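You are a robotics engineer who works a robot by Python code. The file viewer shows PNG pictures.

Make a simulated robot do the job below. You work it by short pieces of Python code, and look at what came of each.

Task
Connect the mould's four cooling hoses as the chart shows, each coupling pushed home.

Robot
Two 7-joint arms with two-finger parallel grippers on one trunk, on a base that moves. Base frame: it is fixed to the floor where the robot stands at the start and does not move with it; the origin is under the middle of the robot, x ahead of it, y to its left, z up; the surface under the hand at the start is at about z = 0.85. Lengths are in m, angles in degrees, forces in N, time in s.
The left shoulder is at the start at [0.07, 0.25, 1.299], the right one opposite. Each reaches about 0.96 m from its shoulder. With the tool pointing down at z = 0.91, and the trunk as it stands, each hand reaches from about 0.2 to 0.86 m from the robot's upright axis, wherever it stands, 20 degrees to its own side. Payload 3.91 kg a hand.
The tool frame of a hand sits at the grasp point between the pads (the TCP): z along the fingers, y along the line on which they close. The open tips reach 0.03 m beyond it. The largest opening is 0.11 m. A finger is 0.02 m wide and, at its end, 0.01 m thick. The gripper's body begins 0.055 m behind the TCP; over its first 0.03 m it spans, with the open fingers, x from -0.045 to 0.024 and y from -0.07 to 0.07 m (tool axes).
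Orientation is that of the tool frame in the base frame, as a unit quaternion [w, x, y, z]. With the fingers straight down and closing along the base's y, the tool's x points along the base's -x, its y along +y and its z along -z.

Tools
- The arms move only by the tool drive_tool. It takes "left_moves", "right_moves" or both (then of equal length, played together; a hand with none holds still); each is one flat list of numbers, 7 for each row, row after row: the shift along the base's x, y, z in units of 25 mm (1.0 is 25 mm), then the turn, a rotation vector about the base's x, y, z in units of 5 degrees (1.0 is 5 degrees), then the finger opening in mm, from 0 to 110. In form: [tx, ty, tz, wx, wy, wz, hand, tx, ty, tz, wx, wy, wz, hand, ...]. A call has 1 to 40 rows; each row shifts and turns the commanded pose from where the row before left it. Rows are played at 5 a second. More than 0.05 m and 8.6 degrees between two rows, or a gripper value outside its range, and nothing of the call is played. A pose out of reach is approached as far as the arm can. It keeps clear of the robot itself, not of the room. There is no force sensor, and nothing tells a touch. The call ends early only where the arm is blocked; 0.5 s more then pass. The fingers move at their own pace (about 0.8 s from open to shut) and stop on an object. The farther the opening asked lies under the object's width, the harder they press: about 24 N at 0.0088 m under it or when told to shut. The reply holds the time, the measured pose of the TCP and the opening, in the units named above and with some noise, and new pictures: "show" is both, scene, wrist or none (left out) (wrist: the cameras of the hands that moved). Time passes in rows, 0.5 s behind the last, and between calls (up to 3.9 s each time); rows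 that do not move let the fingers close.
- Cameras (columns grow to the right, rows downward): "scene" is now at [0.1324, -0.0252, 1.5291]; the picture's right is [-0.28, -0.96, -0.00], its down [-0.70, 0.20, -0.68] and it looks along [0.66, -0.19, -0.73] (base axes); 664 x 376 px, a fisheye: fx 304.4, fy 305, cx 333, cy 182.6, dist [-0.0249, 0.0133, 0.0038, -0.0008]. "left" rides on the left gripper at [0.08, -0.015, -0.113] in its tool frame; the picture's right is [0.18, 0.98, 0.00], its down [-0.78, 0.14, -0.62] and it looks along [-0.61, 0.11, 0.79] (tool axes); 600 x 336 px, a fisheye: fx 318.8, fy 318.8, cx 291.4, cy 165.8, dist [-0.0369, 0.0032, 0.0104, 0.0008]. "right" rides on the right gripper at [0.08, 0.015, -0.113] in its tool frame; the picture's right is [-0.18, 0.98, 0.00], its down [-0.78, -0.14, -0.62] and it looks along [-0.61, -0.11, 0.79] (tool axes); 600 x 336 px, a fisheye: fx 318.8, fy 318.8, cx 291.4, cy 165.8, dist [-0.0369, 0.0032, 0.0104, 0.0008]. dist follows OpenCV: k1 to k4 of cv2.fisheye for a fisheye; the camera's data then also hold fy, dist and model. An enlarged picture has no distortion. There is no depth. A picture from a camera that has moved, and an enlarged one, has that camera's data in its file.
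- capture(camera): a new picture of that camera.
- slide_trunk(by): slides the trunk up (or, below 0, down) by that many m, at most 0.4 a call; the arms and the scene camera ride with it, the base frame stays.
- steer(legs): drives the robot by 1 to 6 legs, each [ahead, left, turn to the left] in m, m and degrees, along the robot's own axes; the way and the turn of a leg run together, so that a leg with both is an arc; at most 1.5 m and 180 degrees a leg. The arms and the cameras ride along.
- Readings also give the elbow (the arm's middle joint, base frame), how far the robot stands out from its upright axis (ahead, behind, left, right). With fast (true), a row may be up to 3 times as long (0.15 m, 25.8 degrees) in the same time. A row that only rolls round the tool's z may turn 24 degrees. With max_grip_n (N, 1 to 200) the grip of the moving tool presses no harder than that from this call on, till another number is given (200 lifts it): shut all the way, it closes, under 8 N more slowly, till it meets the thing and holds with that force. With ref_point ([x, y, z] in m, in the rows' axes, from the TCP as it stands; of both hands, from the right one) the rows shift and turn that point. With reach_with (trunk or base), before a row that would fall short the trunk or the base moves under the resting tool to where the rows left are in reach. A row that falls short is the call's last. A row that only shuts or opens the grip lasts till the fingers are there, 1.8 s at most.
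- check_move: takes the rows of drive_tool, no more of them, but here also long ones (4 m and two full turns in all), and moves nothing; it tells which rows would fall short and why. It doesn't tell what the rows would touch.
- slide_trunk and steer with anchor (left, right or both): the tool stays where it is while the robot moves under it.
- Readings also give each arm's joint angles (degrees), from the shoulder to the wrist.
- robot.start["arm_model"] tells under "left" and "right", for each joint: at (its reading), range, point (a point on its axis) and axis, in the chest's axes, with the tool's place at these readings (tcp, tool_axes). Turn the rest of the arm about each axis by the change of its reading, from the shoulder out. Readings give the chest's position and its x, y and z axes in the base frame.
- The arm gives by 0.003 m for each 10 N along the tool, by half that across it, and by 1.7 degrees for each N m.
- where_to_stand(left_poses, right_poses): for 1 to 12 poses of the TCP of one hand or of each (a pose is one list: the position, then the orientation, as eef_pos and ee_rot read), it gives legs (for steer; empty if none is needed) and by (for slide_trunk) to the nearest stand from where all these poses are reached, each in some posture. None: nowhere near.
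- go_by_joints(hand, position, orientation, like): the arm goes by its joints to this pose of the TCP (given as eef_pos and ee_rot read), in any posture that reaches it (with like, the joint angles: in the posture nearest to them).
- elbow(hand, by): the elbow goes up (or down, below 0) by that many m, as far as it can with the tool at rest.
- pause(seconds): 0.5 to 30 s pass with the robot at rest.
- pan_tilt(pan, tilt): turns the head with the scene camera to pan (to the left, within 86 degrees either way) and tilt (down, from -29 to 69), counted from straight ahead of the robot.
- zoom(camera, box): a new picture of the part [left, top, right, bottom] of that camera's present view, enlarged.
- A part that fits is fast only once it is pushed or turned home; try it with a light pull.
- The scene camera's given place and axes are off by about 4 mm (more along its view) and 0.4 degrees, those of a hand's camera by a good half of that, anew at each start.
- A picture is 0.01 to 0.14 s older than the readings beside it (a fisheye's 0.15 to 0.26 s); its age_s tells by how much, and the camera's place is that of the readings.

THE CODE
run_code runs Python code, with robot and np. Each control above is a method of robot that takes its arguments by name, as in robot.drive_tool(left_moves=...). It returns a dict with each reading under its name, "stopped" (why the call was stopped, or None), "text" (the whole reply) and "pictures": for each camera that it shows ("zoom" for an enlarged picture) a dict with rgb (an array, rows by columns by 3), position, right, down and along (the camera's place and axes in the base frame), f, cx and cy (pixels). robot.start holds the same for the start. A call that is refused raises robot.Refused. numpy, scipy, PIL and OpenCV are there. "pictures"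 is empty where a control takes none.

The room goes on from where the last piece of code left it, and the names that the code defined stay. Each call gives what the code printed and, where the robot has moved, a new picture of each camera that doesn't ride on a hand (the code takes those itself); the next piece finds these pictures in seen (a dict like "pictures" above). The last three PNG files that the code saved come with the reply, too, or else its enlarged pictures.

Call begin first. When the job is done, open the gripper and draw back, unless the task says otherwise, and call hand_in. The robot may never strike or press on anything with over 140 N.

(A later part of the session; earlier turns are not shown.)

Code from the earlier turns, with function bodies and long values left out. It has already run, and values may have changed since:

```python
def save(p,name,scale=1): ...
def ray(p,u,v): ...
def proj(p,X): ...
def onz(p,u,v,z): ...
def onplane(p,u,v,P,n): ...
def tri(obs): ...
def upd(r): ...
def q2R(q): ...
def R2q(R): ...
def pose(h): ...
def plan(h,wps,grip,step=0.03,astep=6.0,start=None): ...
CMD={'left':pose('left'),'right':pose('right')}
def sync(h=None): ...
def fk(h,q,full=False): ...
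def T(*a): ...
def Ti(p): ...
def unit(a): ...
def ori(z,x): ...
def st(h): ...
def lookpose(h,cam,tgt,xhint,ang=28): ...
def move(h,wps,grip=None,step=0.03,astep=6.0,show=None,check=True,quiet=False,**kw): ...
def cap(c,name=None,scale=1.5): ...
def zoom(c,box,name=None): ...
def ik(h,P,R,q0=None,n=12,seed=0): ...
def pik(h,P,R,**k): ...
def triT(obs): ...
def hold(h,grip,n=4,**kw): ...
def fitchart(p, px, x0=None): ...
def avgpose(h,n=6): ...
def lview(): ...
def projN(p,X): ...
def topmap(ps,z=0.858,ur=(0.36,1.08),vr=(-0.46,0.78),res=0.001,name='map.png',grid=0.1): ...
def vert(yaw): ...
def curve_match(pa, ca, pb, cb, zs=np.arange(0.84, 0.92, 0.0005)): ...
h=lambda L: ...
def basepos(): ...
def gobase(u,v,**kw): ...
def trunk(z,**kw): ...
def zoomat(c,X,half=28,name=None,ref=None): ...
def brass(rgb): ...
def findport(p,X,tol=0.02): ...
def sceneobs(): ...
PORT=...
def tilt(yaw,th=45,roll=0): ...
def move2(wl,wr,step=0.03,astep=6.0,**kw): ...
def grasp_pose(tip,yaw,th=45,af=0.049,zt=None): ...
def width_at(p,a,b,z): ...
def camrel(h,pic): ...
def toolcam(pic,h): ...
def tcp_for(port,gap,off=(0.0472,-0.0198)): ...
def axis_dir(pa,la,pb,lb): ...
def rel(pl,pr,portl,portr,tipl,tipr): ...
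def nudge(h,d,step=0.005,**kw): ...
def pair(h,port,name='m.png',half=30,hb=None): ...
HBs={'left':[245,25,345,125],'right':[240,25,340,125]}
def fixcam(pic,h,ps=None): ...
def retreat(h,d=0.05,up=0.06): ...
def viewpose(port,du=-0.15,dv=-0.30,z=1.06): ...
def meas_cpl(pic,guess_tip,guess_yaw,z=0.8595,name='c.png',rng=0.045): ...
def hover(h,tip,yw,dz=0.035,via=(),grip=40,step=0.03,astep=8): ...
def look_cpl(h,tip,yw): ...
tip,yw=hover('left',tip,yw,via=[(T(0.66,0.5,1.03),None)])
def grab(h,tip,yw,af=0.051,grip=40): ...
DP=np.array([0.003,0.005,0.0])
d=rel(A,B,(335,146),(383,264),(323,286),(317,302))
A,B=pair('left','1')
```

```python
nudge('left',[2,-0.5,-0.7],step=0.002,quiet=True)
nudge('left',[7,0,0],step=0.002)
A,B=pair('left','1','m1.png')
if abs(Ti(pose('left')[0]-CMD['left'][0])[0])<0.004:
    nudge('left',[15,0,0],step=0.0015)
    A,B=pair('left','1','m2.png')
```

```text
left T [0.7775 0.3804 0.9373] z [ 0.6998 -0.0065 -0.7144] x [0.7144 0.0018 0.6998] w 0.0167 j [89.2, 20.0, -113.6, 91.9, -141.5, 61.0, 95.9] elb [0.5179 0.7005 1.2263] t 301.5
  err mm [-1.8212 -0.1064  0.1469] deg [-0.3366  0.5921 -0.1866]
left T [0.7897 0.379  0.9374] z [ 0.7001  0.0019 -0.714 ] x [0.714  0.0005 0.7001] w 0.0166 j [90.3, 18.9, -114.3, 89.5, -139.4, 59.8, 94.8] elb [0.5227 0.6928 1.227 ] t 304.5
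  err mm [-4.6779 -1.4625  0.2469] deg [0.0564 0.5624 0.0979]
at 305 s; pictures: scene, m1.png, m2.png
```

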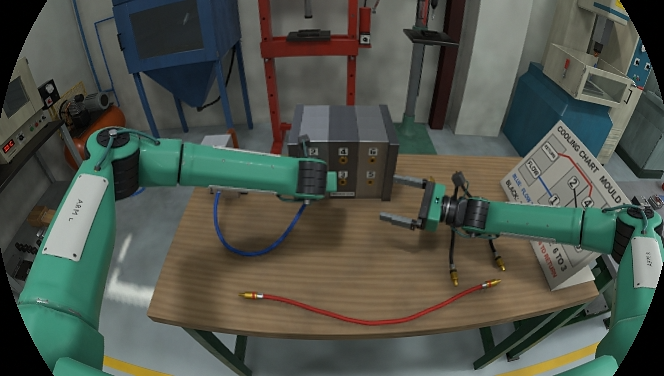

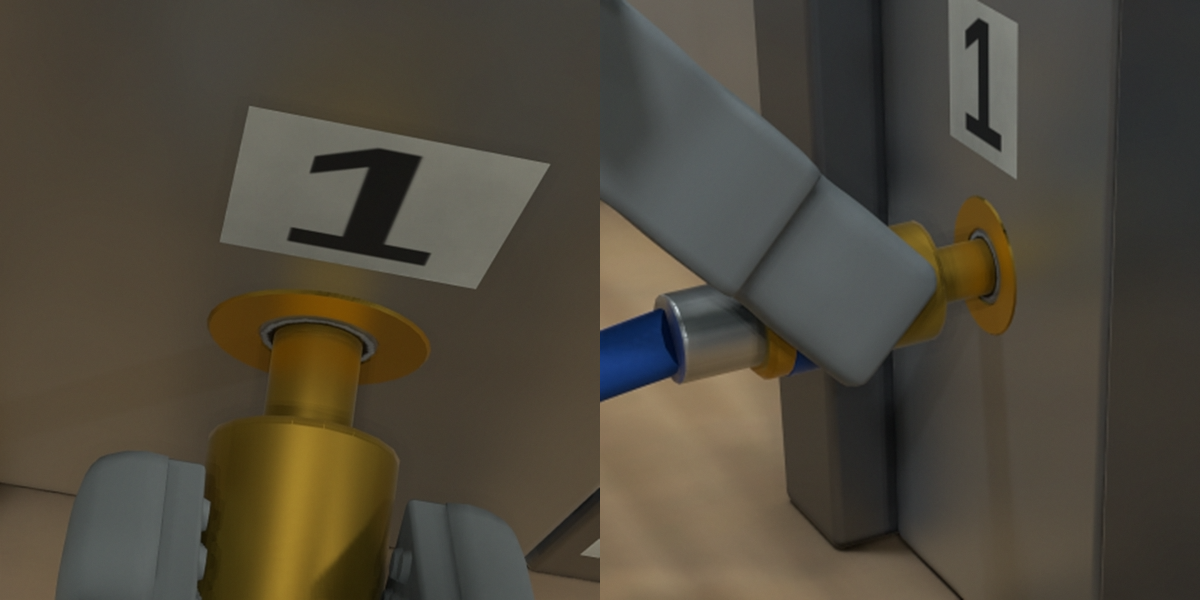

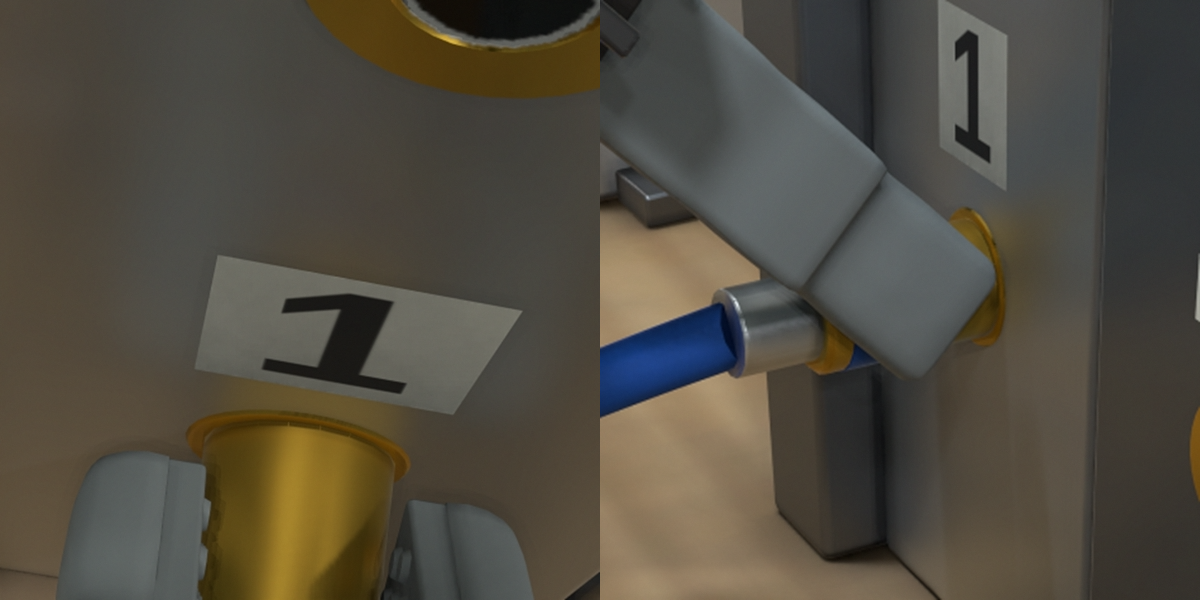

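```python
def pulltest(h,port):
    lag=Ti(CMD[h][0]-pose(h)[0])[0]*1000
    nudge(h,[-(lag+4.5),0,0],step=0.002)
    pair(h,port,'m1.png')
    nudge(h,[4,0,0],step=0.002,quiet=True)
def letgo(h,port,grip=42):
    o='right' if h=='left' else 'left'
    hold(h,grip,4); retreat(h); upd(robot.pause(seconds=0.5)); zoomat(o,PORT[port]-[0.02,0,0],34,'z0.png')
pulltest('left','1'); letgo('left','1')
move('left',[(T(0.66,0.55,1.2),None)],step=0.03)
move('right',[(T(0.60,0.05,1.15),None)],step=0.03)
upd(robot.pause(seconds=0.5))
topmap([cap('scene'),zoom('scene',[170,110,420,360])]);
```

```text
left T [0.7894 0.3791 0.9369] z [ 0.7084  0.0013 -0.7059] x [0.7058 0.0042 0.7084] w 0.0166 j [90.1, 19.4, -114.2, 90.7, -141.2, 60.3, 96.0] elb [0.5223 0.6958 1.2279] t 306.2
  err mm [ 4.2387 -1.3543 -0.2531] deg [-0.117  -0.1013  0.221 ]
left T [0.7874 0.3791 0.9363] z [ 0.7069 -0.0006 -0.7073] x [0.7073 0.0007 0.7069] w 0.0416 j [90.1, 19.3, -114.0, 90.2, -140.5, 60.1, 95.3] elb [0.522  0.6912 1.2256] t 308.8
left T [0.7544 0.3803 1.0328] z [ 0.7067  0.002  -0.7075] x [0.7075 0.0018 0.7067] w 0.0416 j [99.1, 23.0, -110.4, 101.0, -132.7, 67.4, 93.5] elb [0.5105 0.7181 1.2829] t 311.0
  err mm [ 0.5734 -0.1656  0.2916] deg [0.0092 0.0318 0.1517]
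left T [0.6567 0.5513 1.1987] z [ 0.7069 -0.0006 -0.7073] x [0.7073 0.0007 0.7069] w 0.0416 j [117.2, 53.5, -105.6, 124.8, -117.0, 72.5, 77.2] elb [0.3672 0.8921 1.3543] t 314.3
  err mm [-3.276   1.2812 -1.3   ] deg [-0.0516  0.0197  0.0047]
right T [0.602  0.0506 1.1537] z [ 0.3865  0.9201 -0.0637] x [-0.0768  0.1009  0.9919] w 0.1098 j [115.0, 79.5, -129.6, 115.6, -165.4, -33.9, 60.8] elb [ 0.2241 -0.313   1.2652] t 317.1
  err mm [1.9533 0.61   3.7   ] deg [ 0.2195  0.0876 -0.1934]
at 318 s; pictures: scene, m1.png, z0.png, map.png
```

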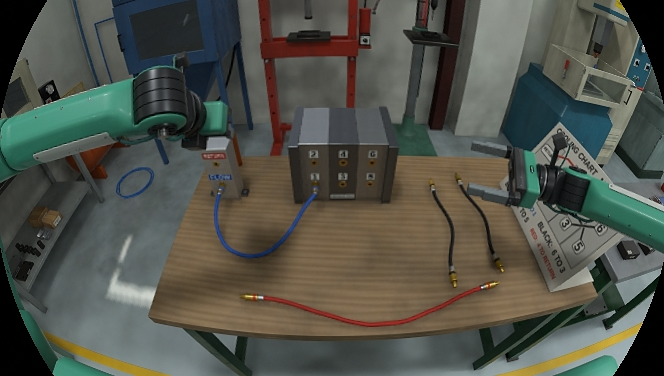

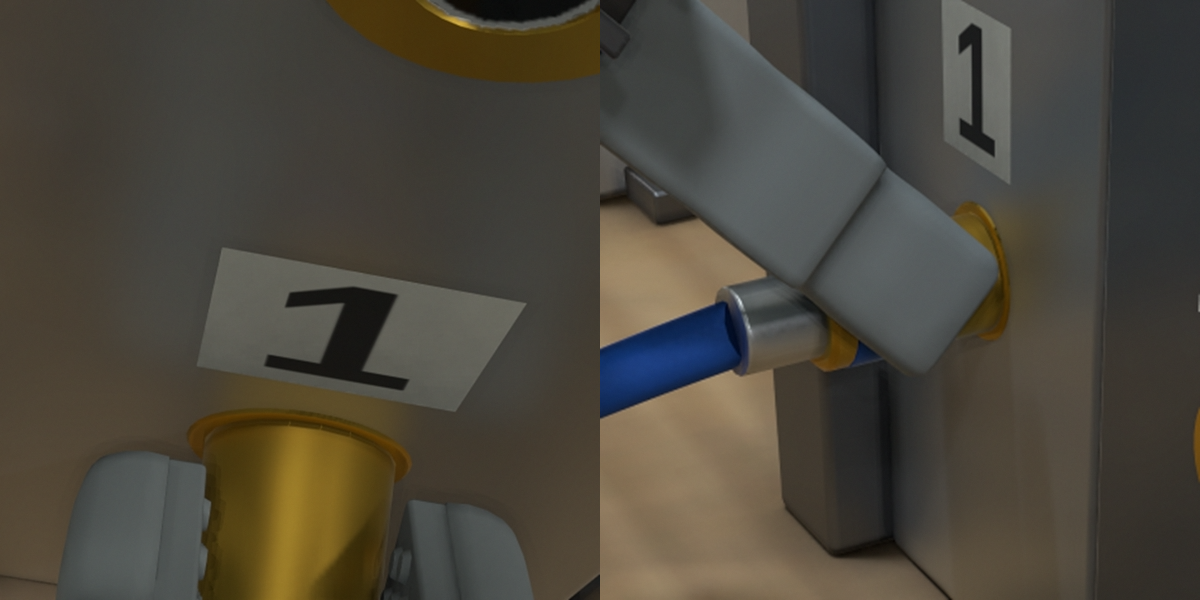

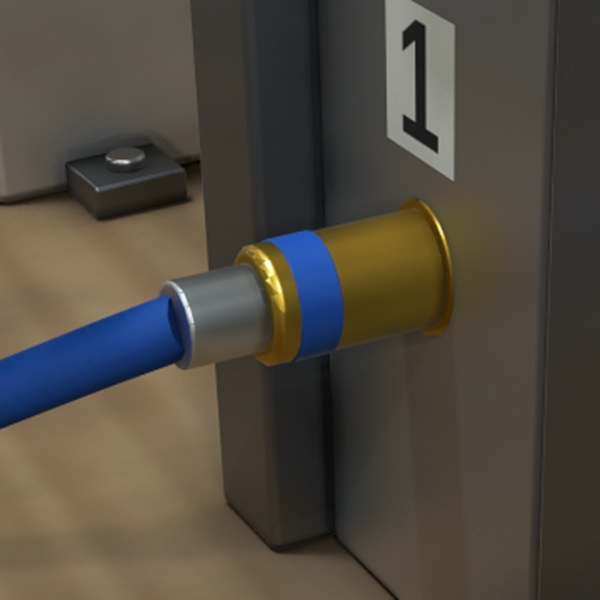

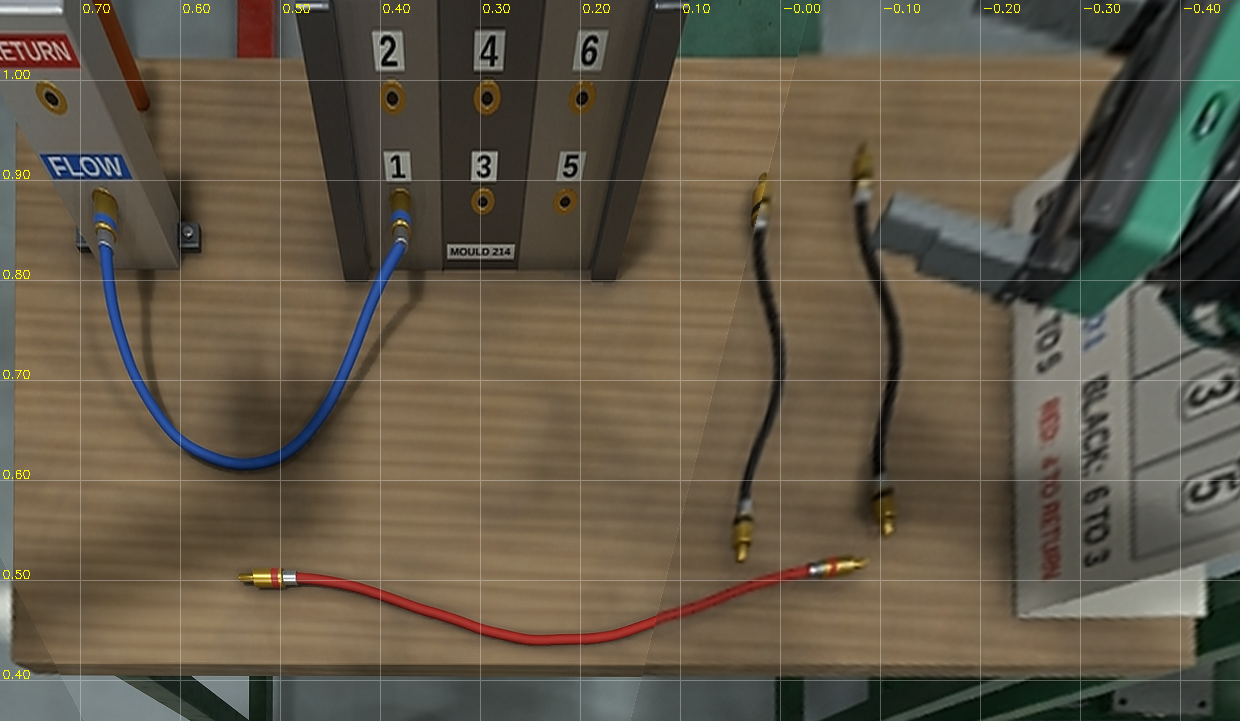

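```python
move('right',[(T(0.72,0.03,1.12),tilt(0))],grip=40,step=0.03,astep=7)
gobase(0.07,0.25)
tip,yw=hover('right',np.array([0.906,0.018,0.86]),-3)
```

```text
right T [0.6475 0.0434 1.1378] z [ 0.6916  0.6541 -0.3064] x [0.2512 0.1799 0.9511] w 0.0411 j [132.8, 73.7, -146.2, 121.7, -162.6, -1.4, 76.3] elb [ 0.2346 -0.3015  1.3105] t 319.1
  err mm [-72.5155  13.384   17.8   ] deg [ 12.2324 -25.0161  41.3079]
base (array([0.0705, 0.2513]), -0.1999999999999993) [0.625, 0.29, 0.635, 0.714]
right T [0.8421 0.02   0.9153] z [ 0.7054 -0.0354 -0.7079] x [ 0.707  -0.0354  0.7063] w 0.0411 j [85.8, 35.7, -112.5, 84.8, -142.3, 46.5, 83.2] elb [ 0.4704 -0.2138  1.211 ] t 324.7
  err mm [-0.0287 -1.388   0.8   ] deg [-0.0022  0.0663  0.1309]
coupling tip [0.9113 0.0203 0.8595] yaw -3.4 fill 0.88
at 325 s; pictures: scene, c.png
```

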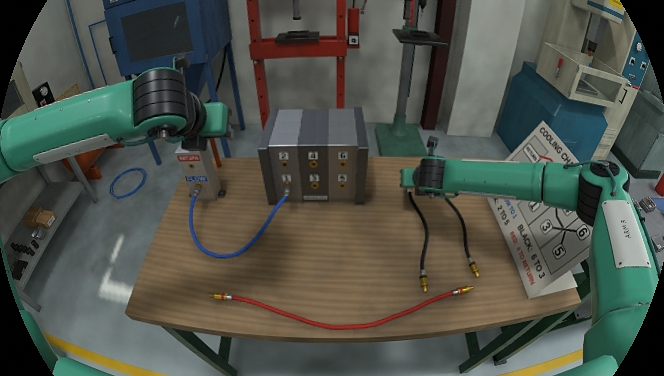

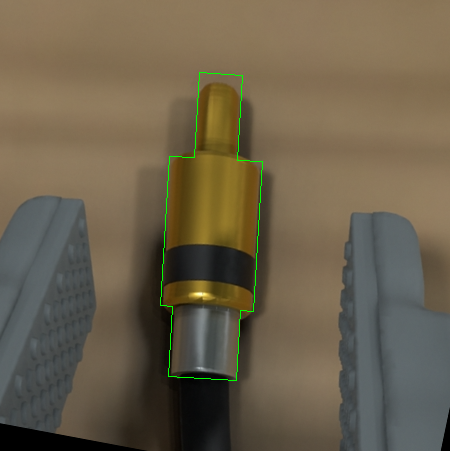

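```python
_move=move
def move(h,wps,*a,**k):
    r=_move(h,wps,*a,**k)
    if r is None or r.get('stopped'): raise RuntimeError('move not made')
    p,R=pose(h); e=np.linalg.norm(p-CMD[h][0]); ea=np.degrees((R*CMD[h][1].inv()).magnitude())
    if e>0.014 or ea>4:
        print(r['text']); sync(h); raise RuntimeError('fell short')
    return r
g0=grab('right',tip,yw,af=0.0515)
```

```text
coupling tip [0.9109 0.0215 0.8595] yaw -3.0 fill 0.89
residual mm [-1.4129  2.1927 -0.1   ]
right T [0.8593 0.0241 0.8806] z [ 0.7025 -0.0401 -0.7105] x [ 0.7094 -0.0398  0.7037] w 0.017 j [81.8, 32.3, -111.7, 77.7, -143.5, 43.7, 83.0] elb [ 0.4797 -0.1963  1.1872] t 329.5
at 330 s; pictures: scene, c.png, g.png
```

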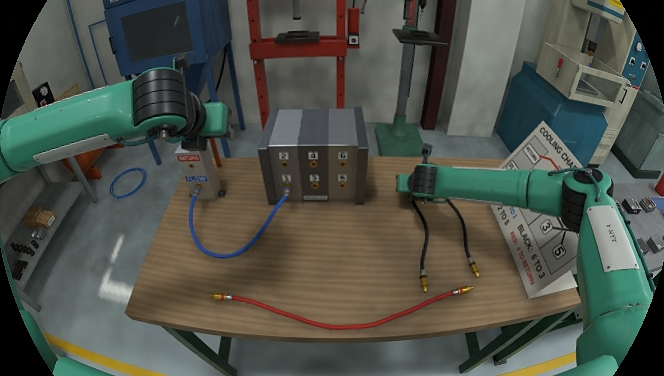

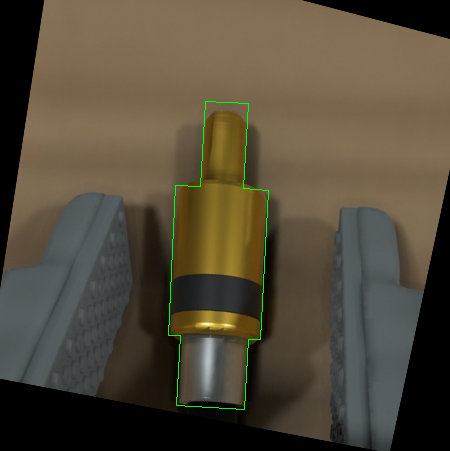

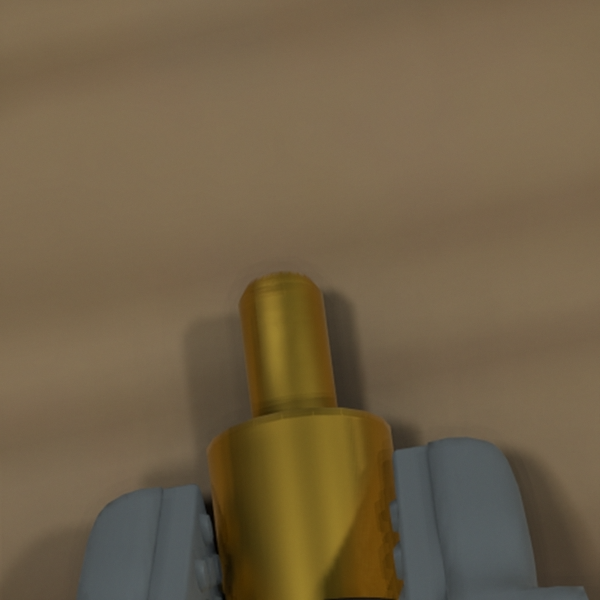

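```python
move('left',[(T(0.62,0.70,1.17),None)],step=0.035,quiet=True)
move('right',[(CMD['right'][0]+[0,0,0.04],None),(T(0.82,0.03,1.1),tilt(0)),(T(0.76,0.05,1.23),None)],step=0.015)
move('right',[(T(0.72,0.36,1.23),None)],step=0.012)
upd(robot.pause(seconds=2.5)); zoom('scene',[190,70,430,310],'z.png');
```

```text
right T [0.7602 0.0503 1.2284] z [ 0.7031  0.0017 -0.711 ] x [ 0.711  -0.002   0.7031] w 0.0169 j [115.1, 43.5, -103.8, 105.1, -112.4, 68.0, 67.8] elb [ 0.4144 -0.2556  1.3654] t 338.8
  err mm [ 0.2376  0.2558 -1.6   ] deg [ 0.1492  0.3203 -0.0095]
right T [0.7192 0.3599 1.2297] z [ 0.7031  0.0017 -0.711 ] x [ 0.711  -0.002   0.7031] w 0.0169 j [113.4, 3.9, -98.8, 88.7, -111.6, 79.7, 88.5] elb [ 0.5077 -0.008   1.3956] t 344.9
  err mm [-0.7916 -0.0731 -0.3   ] deg [ 0.1492  0.3203 -0.0095]
at 348 s; pictures: scene, z.png
```

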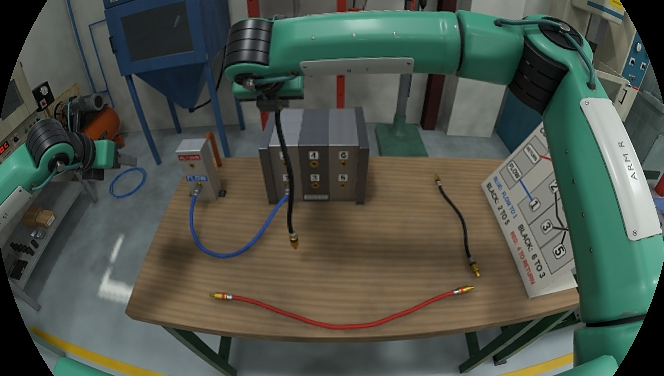

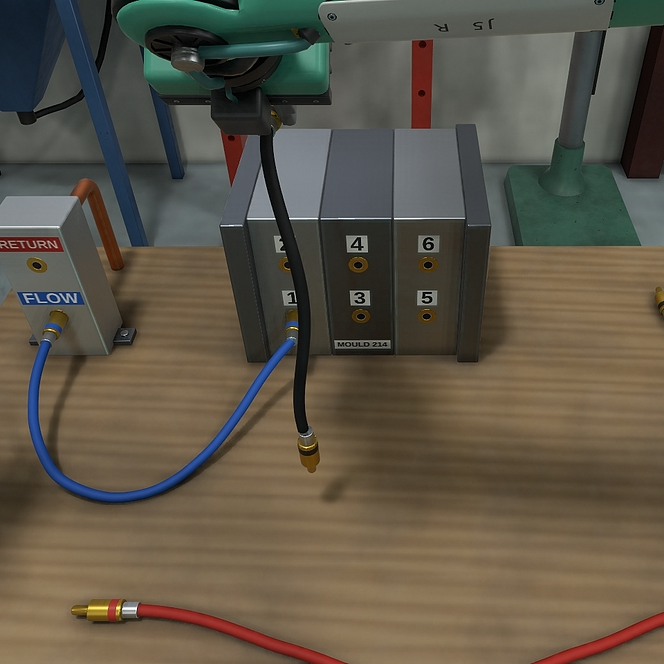

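```python
move('right',[(T(0.715,0.385,1.23),None),(T(0.715,0.385,1.175),None),(T(0.735,0.29,1.13),None),(T(0.74,0.23,1.06),None)],step=0.01)
upd(robot.pause(seconds=0.6)); zoom('scene',[210,100,430,320],'z0.png');
move('right',[(T(tcp_for('5',0.03,(0.05,-0.0198))+DP+[0,0,0.002]),None)],step=0.012)
upd(robot.pause(seconds=0.6)); zoom('scene',[210,100,430,320],'z1.png');
def viewpose(port,h='right',du=-0.15,dv=0.30,z=1.06):
    s=-1 if h=='right' else 1
    return lookpose(h,(0.817+du,PORT[port][1]+s*dv,z),PORT[port]-[0.01,0,0],(0,-0.3*s,1),ang=20)
P,R=viewpose('5','left',du=-0.16,z=1.08); print(Ti(P))
rows,e,g=plan('left',[(T(0.68,0.55,1.12),tilt(-50,60)),(P,R)],110,0.03,7); print(robot.check_move(left_moves=sum(rows,[]))['text'])
```

```text
right T [0.7398 0.2311 1.0614] z [ 0.7031  0.0017 -0.711 ] x [ 0.711  -0.002   0.7031] w 0.0169 j [102.6, 19.0, -111.7, 102.0, -129.5, 68.8, 96.8] elb [ 0.516  -0.1117  1.3158] t 355.7
  err mm [-0.2226  1.0913  1.4   ] deg [ 0.1492  0.3203 -0.0095]
right T [0.7391 0.2296 0.9361] z [ 0.702  -0.0012 -0.7122] x [ 0.7122 -0.0029  0.702 ] w 0.0169 j [91.5, 16.2, -117.9, 96.8, -142.3, 64.5, 104.4] elb [ 0.5267 -0.0931  1.2443] t 359.6
  err mm [-0.9103 -0.3842 -0.5   ] deg [ 0.0678  0.412  -0.165 ]
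[0.694  0.4284 0.9867]
every row is in reach
at 360 s; pictures: scene, z0.png, z1.png
```

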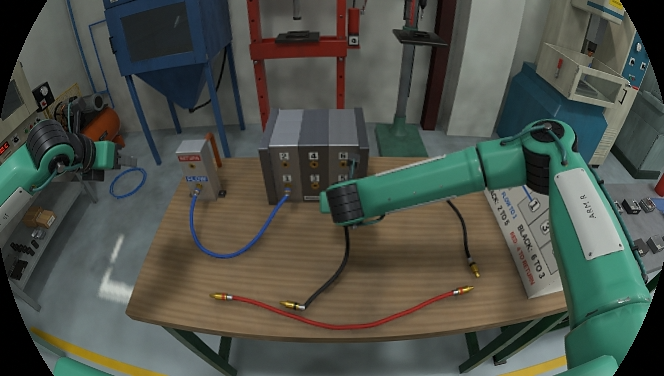

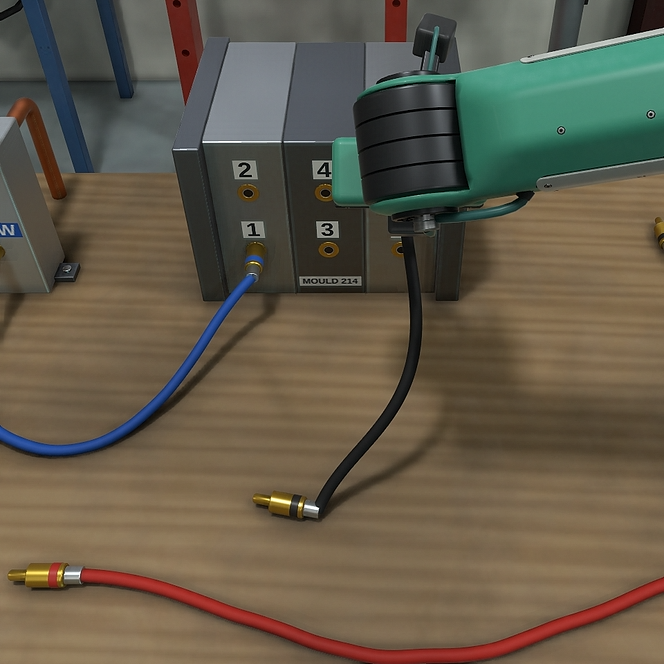

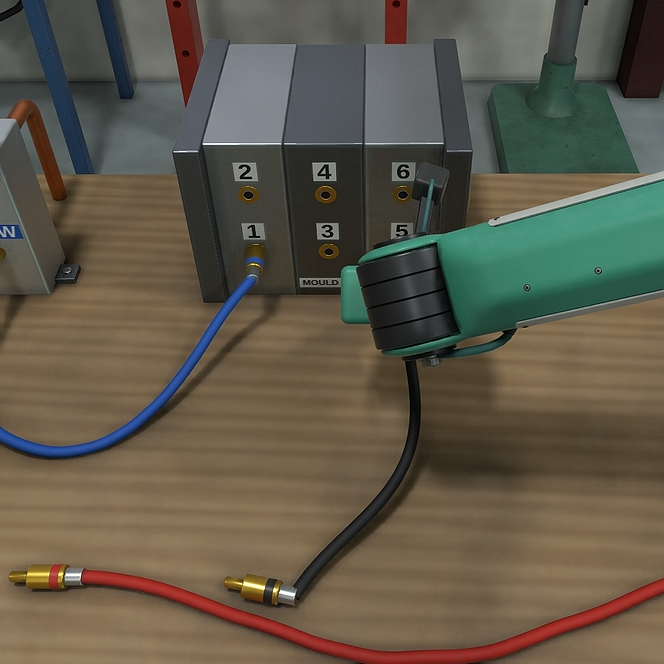

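```python
move('left',[(T(0.68,0.55,1.12),tilt(-50,60)),(P,R)],grip=110,step=0.03,astep=7)
move('right',[(T(tcp_for('5',0.011,(0.05,-0.0198))+DP+[0,0,0.002]),None)],step=0.005)
A,B=pair('right','5')
```

```text
left T [0.6932 0.4282 0.9854] z [ 0.4047 -0.9078 -0.1104] x [-0.0644 -0.1487  0.9868] w 0.1101 j [44.2, 54.7, -63.5, 98.1, -22.8, 26.2, -104.2] elb [0.3193 0.8206 1.075 ] t 363.8
  err mm [-0.7991 -0.2468 -1.3447] deg [-0.0044 -0.0771  0.04  ]
right T [0.7579 0.2278 0.9363] z [ 0.703   0.001  -0.7112] x [ 0.7111 -0.0038  0.703 ] w 0.0169 j [91.1, 15.7, -117.4, 93.3, -141.3, 62.5, 102.0] elb [ 0.5287 -0.0859  1.2416] t 365.0
  err mm [-1.0757 -2.2159 -0.3   ] deg [ 0.1922  0.3288 -0.1134]
at 366 s; pictures: scene, m.png
```

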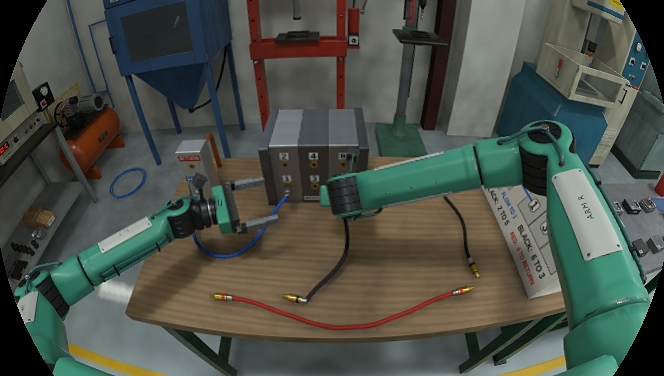

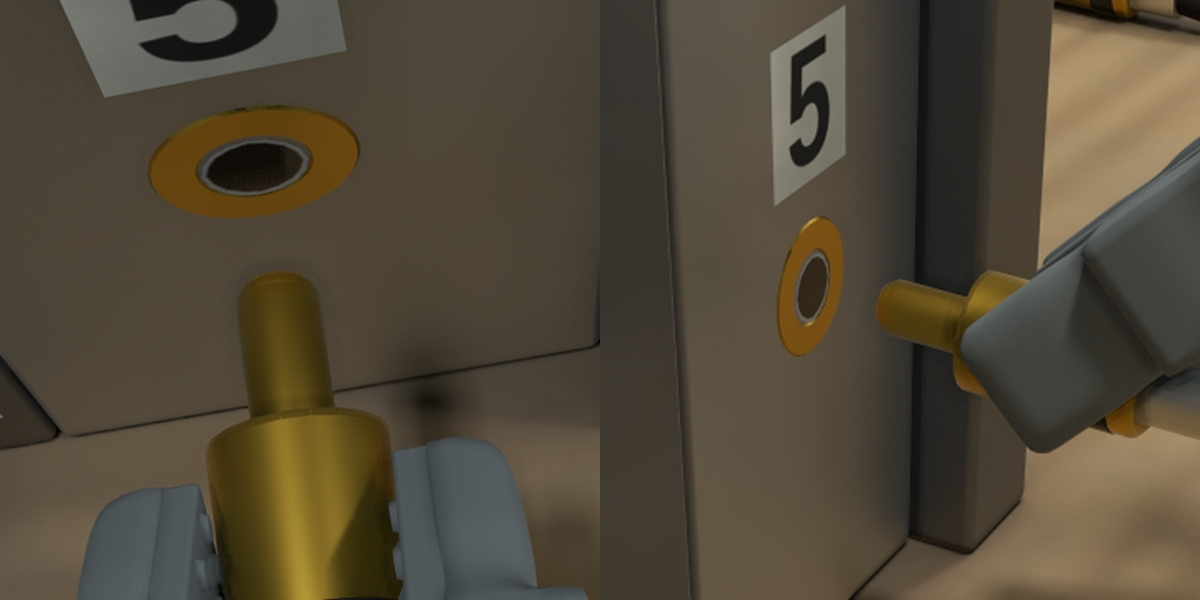

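```python
d=rel(A,B,(255,164),(212,286),(278,283),(284,306))
print(axis_dir(A,[(279,300),(304,560)],B,[(284,306),(595,405)]))
nudge('right',[d[0]*1000-3,d[1]*1000,d[2]*1000],step=0.002)
A,B=pair('right','5')
```

```text
port [0.8209 0.2292 0.9163] 1.0 tip [0.8086 0.2285 0.916 ] 0.7 port-tip mm [12.3009  0.7113  0.3865]
(array([ 0.9991, -0.0357,  0.0226]), 'yaw', np.float64(-2.04), 'pitch up', np.float64(1.3))
right T [0.7691 0.2301 0.9371] z [ 0.702  -0.0012 -0.7122] x [ 0.7122 -0.0029  0.702 ] w 0.0169 j [90.9, 15.1, -117.0, 91.3, -140.7, 61.6, 100.8] elb [ 0.53   -0.0861  1.2383] t 366.9
  err mm [ 0.7745 -0.5813  0.1135] deg [ 0.0678  0.412  -0.165 ]
at 368 s; pictures: scene, m.png
```

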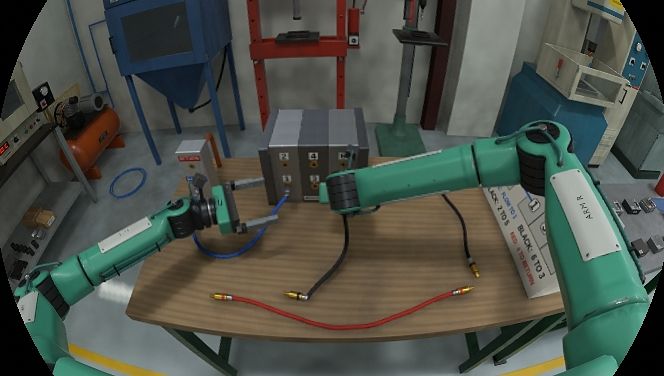

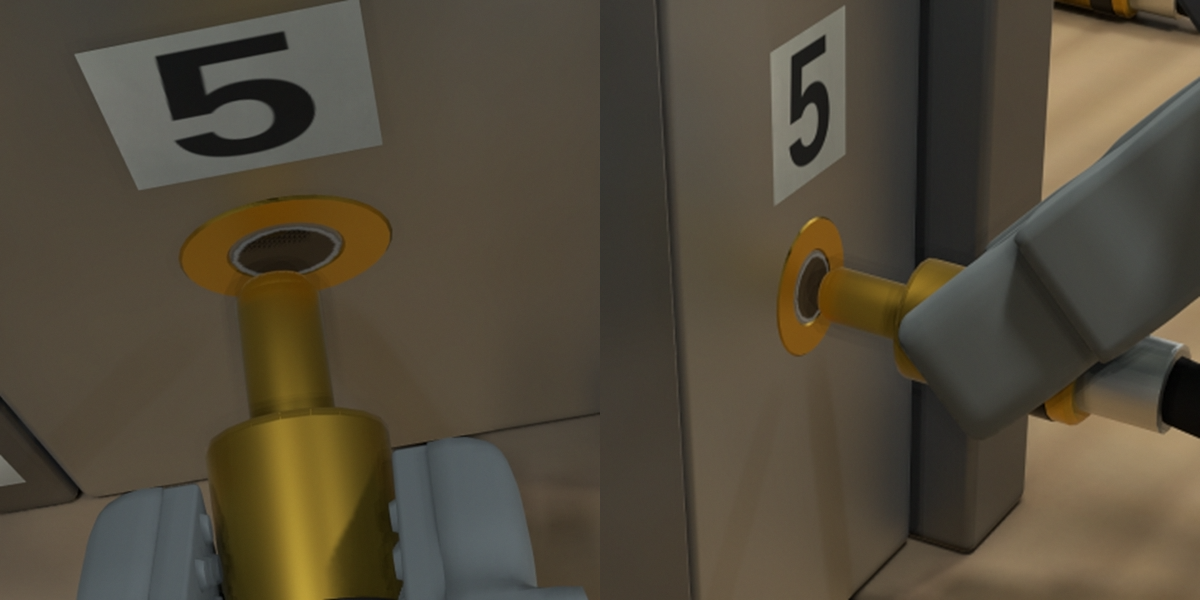

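```python
def pushin(h,port,d):
    d=np.array(d)*1000
    nudge(h,[max(d[0]-1,0),d[1],d[2]],step=0.002,quiet=True)
    nudge(h,[7.5,0,0],step=0.002)
    pair(h,port,'m1.png')
    if abs(Ti(pose(h)[0]-CMD[h][0])[0])<0.0038:
        nudge(h,[16,0,0],step=0.0015)
        pair(h,port,'m2.png')
    else: print('resists early')
d=rel(A,B,(286,248),(212,286),(278,283),(225,292))
pushin('right','5',d)
```

```text
port [0.8213 0.228  0.9162] 0.7 tip [0.818  0.2293 0.9164] 0.3 port-tip mm [ 3.2369 -1.2648 -0.2125]
right T [0.7761 0.2305 0.9362] z [ 0.7047  0.0003 -0.7095] x [ 0.7095 -0.0014  0.7047] w 0.0169 j [90.6, 15.0, -116.9, 89.9, -140.6, 60.7, 99.9] elb [ 0.5304 -0.0865  1.2385] t 369.3
  err mm [-1.9846  1.0843 -0.574 ] deg [ 0.066   0.1957 -0.044 ]
right T [0.7879 0.23   0.9369] z [ 0.6989 -0.0018 -0.7152] x [ 0.7152 -0.0022  0.6989] w 0.0169 j [91.0, 14.2, -117.3, 87.1, -138.3, 58.8, 98.1] elb [ 0.5327 -0.0781  1.2422] t 372.5
  err mm [-6.0933  0.5979  0.126 ] deg [ 0.0179  0.6627 -0.1614]
at 373 s; pictures: scene, m1.png, m2.png
```

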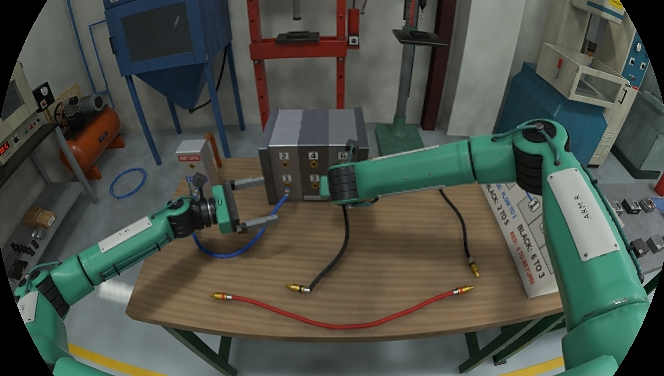

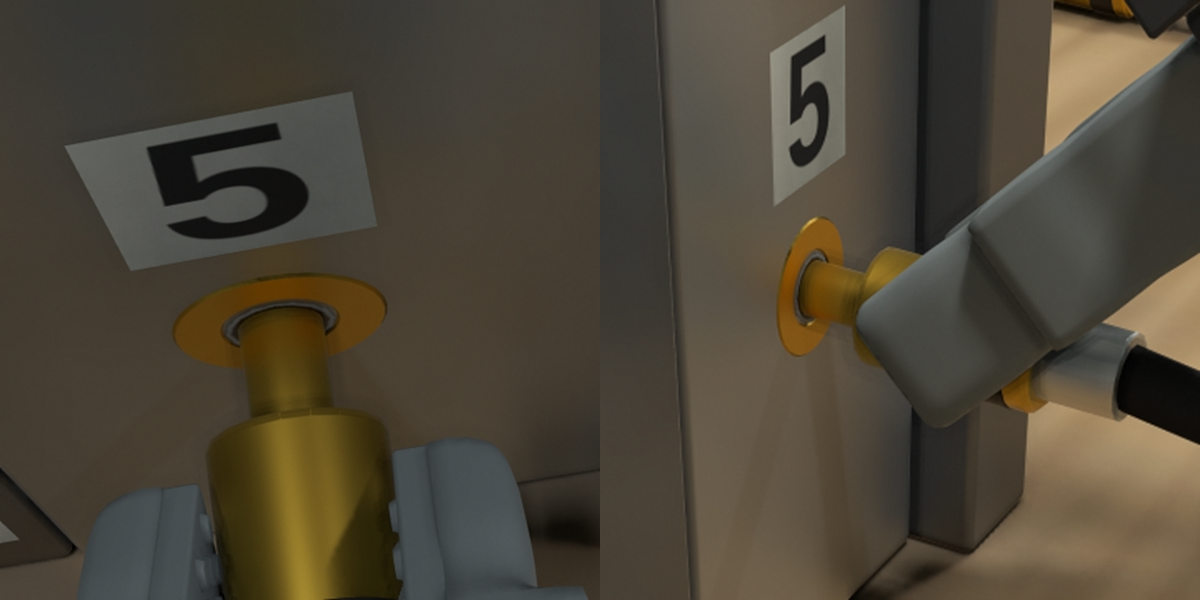

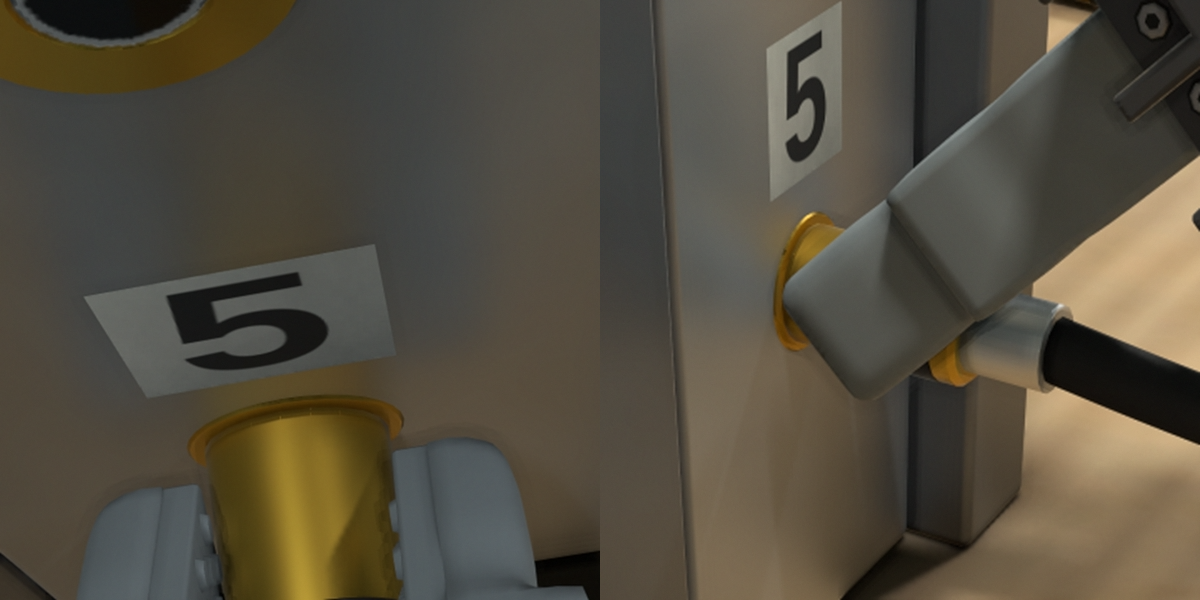

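```python
pulltest('right','5'); letgo('right','5')
move('right',[(T(0.74,0.05,1.10),None)],step=0.03,quiet=True)
gobase(0.07,0.325); st('left')
tip,yw=hover('right',np.array([0.932,-0.083,0.86]),-3,via=[(T(0.80,-0.06,1.06),None)])
```

```text
right T [0.7877 0.2303 0.9342] z [ 0.7108  0.0047 -0.7034] x [0.7034 0.0002 0.7108] w 0.0169 j [90.9, 14.7, -117.3, 88.4, -140.6, 59.4, 99.6] elb [ 0.5303 -0.0827  1.2391] t 374.4
  err mm [ 4.2928  0.8368 -2.574 ] deg [ 0.1837 -0.3022  0.1997]
right T [0.7869 0.2276 0.9345] z [ 0.7058  0.0032 -0.7084] x [ 0.7084 -0.0004  0.7058] w 0.0416 j [90.8, 14.7, -117.2, 88.0, -139.9, 59.2, 98.9] elb [ 0.5321 -0.0806  1.2383] t 376.9
right T [0.7517 0.2281 1.0279] z [ 0.7034 -0.0001 -0.7108] x [ 0.7108 -0.0012  0.7034] w 0.0416 j [100.2, 18.2, -114.0, 99.4, -132.3, 66.0, 97.9] elb [ 0.5204 -0.1054  1.3016] t 378.9
  err mm [-0.3718 -1.3109 -4.2293] deg [ 0.0454  0.2996 -0.0525]
base (array([0.0698, 0.3242]), -0.1999999999999993) [0.697, 0.29, 0.651, 0.594]
left T [0.6921 0.4988 0.9845] z [ 0.4055 -0.9073 -0.1114] x [-0.0612 -0.1486  0.987 ] w 0.1101 j [45.3, 55.1, -64.7, 98.4, -21.6, 25.8, -104.7] elb [0.3191 0.8922 1.0749] t 383.4
right T [ 0.8699 -0.0772  0.9143] z [ 0.7076 -0.0363 -0.7057] x [ 0.7049 -0.0333  0.7085] w 0.0399 j [88.6, 45.2, -119.0, 73.8, -130.0, 28.2, 66.1] elb [ 0.429  -0.2007  1.2303] t 387.3
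  err mm [ 1.7681  2.4536 -0.2   ] deg [-0.1244 -0.1066  0.1778]
coupling tip [ 0.9377 -0.0771  0.8595] yaw -0.3 fill 0.87
at 388 s; pictures: scene, m1.png, z0.png, c.png
```

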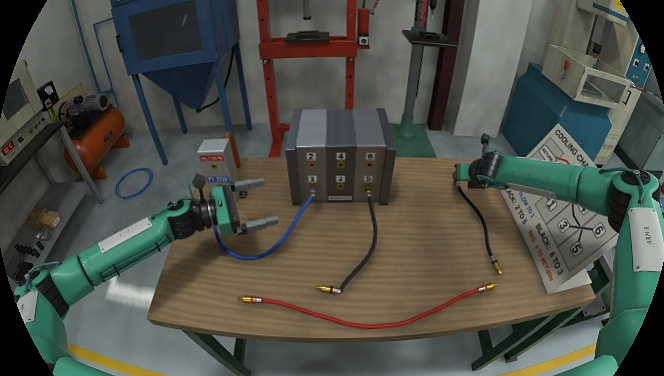

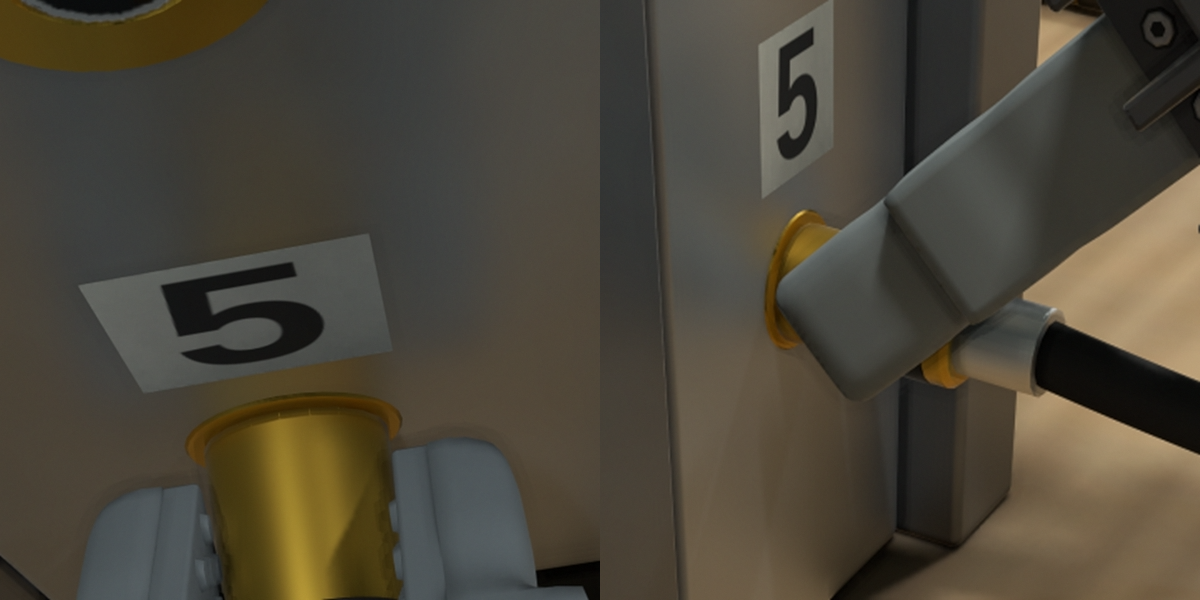

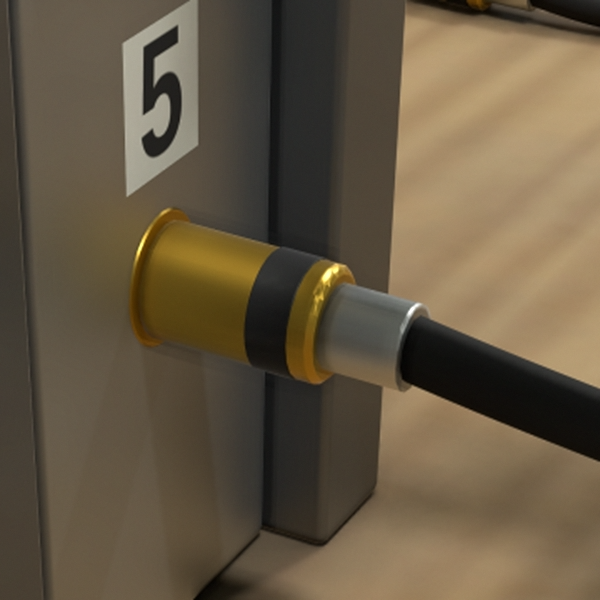

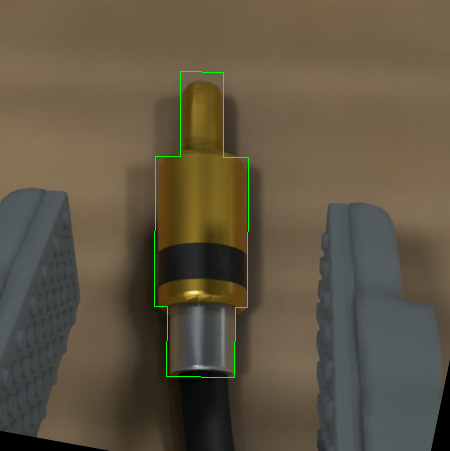

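```python
g0=grab('right',tip,yw,af=0.0515)
move('right',[(CMD['right'][0]+[0,0,0.04],None),(T(0.85,-0.06,1.1),tilt(0)),(T(0.77,-0.02,1.23),None)],step=0.015,quiet=True)
move('right',[(T(0.715,0.12,1.23),None)],step=0.012)
upd(robot.pause(seconds=2.5)); zoom('scene',[260,70,500,310],'z.png');
```

```text
coupling tip [ 0.938  -0.0778  0.8595] yaw -0.0 fill 0.89
residual mm [-1.2551 -2.4699 -2.9   ]
right T [ 0.8872 -0.0791  0.8809] z [ 0.705  -0.0008 -0.7092] x [0.7092 0.0012 0.705 ] w 0.0169 j [85.0, 41.5, -119.7, 65.9, -124.8, 21.9, 59.6] elb [ 0.4469 -0.1799  1.2091] t 392.1
right T [0.7134 0.1211 1.2306] z [ 0.705  -0.0008 -0.7092] x [0.7092 0.0012 0.705 ] w 0.0169 j [124.7, 44.8, -112.7, 113.1, -110.1, 66.0, 74.0] elb [ 0.386  -0.1956  1.3999] t 401.8
  err mm [-1.5527  1.1462  0.6   ] deg [-0.0808  0.1665  0.0168]
at 405 s; pictures: scene, c.png, g.png, z.png
```

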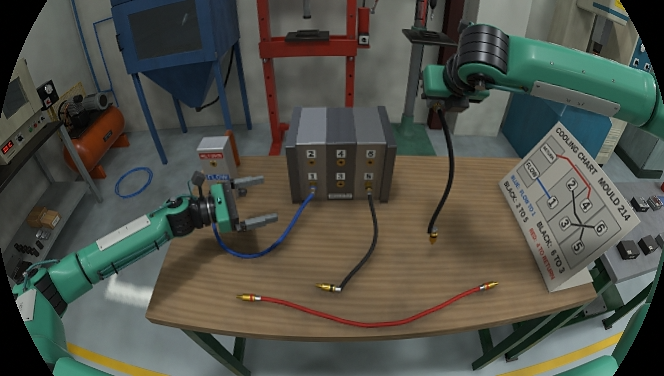

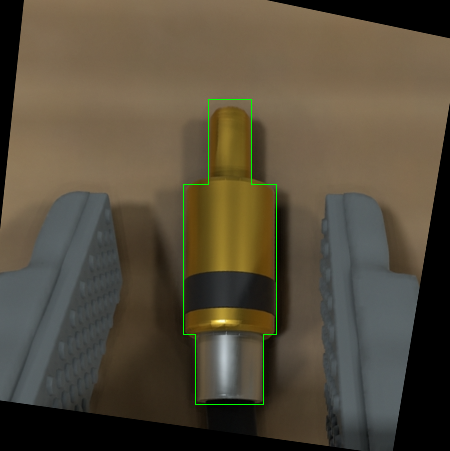

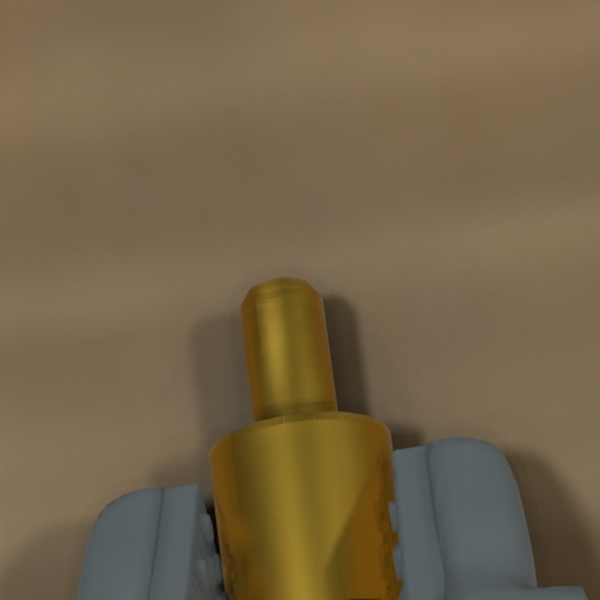

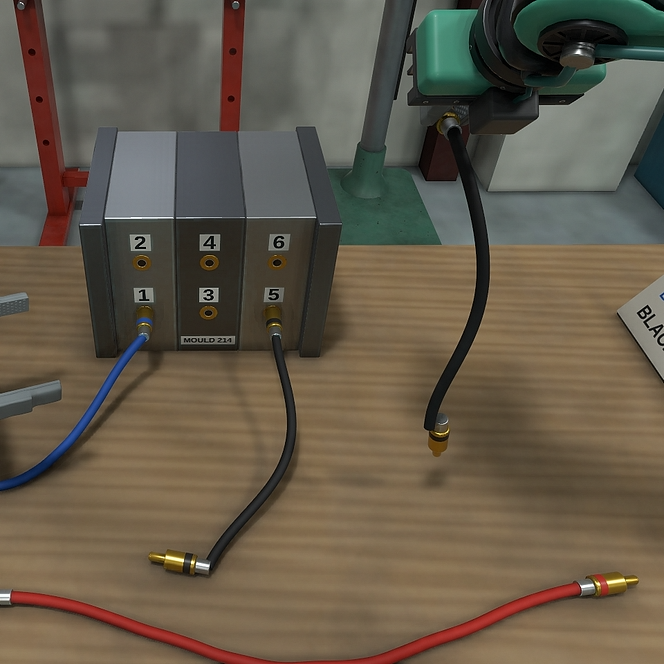

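```python
upd(robot.pause(seconds=2.0))
move('right',[(T(0.715,0.12,1.175),None),(T(0.735,0.215,1.13),None),(T(0.74,0.30,1.06),None)],step=0.01,quiet=True)
move('right',[(T(tcp_for('3',0.03,(0.05,-0.0198))+DP+[0,0,0.002]),None)],step=0.012,quiet=True)
move('right',[(T(tcp_for('3',0.010,(0.05,-0.0198))+DP+[0,0,0.002]),None)],step=0.005)
A,B=pair('right','3')
```

```text
right T [0.7609 0.3086 0.9378] z [ 0.7053 -0.0026 -0.7089] x [0.7089 0.002  0.7053] w 0.0169 j [94.3, 13.2, -120.7, 92.5, -138.8, 60.8, 104.1] elb [ 0.5287 -0.0009  1.2592] t 420.4
  err mm [0.9319 3.5857 1.2   ] deg [-0.1846  0.1458 -0.0262]
at 421 s; pictures: scene, m.png
```

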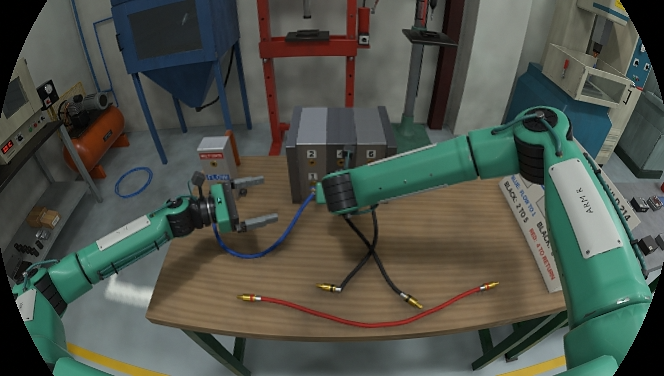

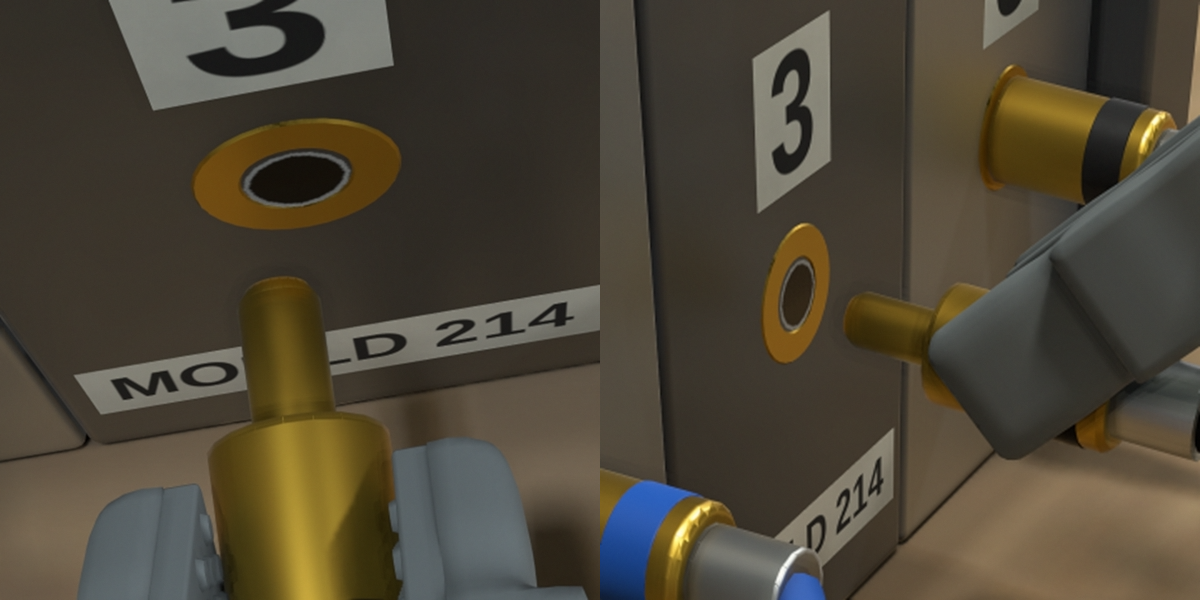

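```python
d=rel(A,B,(297,176),(197,294),(281,288),(250,317))
nudge('right',[d[0]*1000-3,d[1]*1000*0.8,d[2]*1000],step=0.002)
A,B=pair('right','3')
```

```text
port [0.8217 0.3048 0.9161] 1.2 tip [0.8105 0.3078 0.9164] 1.4 port-tip mm [11.1647 -2.999  -0.2748]
right T [0.7687 0.3044 0.9379] z [ 0.7053 -0.0026 -0.7089] x [0.7089 0.002  0.7053] w 0.0169 j [94.1, 13.4, -120.7, 91.4, -138.7, 59.9, 103.3] elb [ 0.5307 -0.0019  1.256 ] t 422.3
  err mm [0.5431 1.8456 1.5748] deg [-0.1846  0.1458 -0.0262]
at 423 s; pictures: scene, m.png
```

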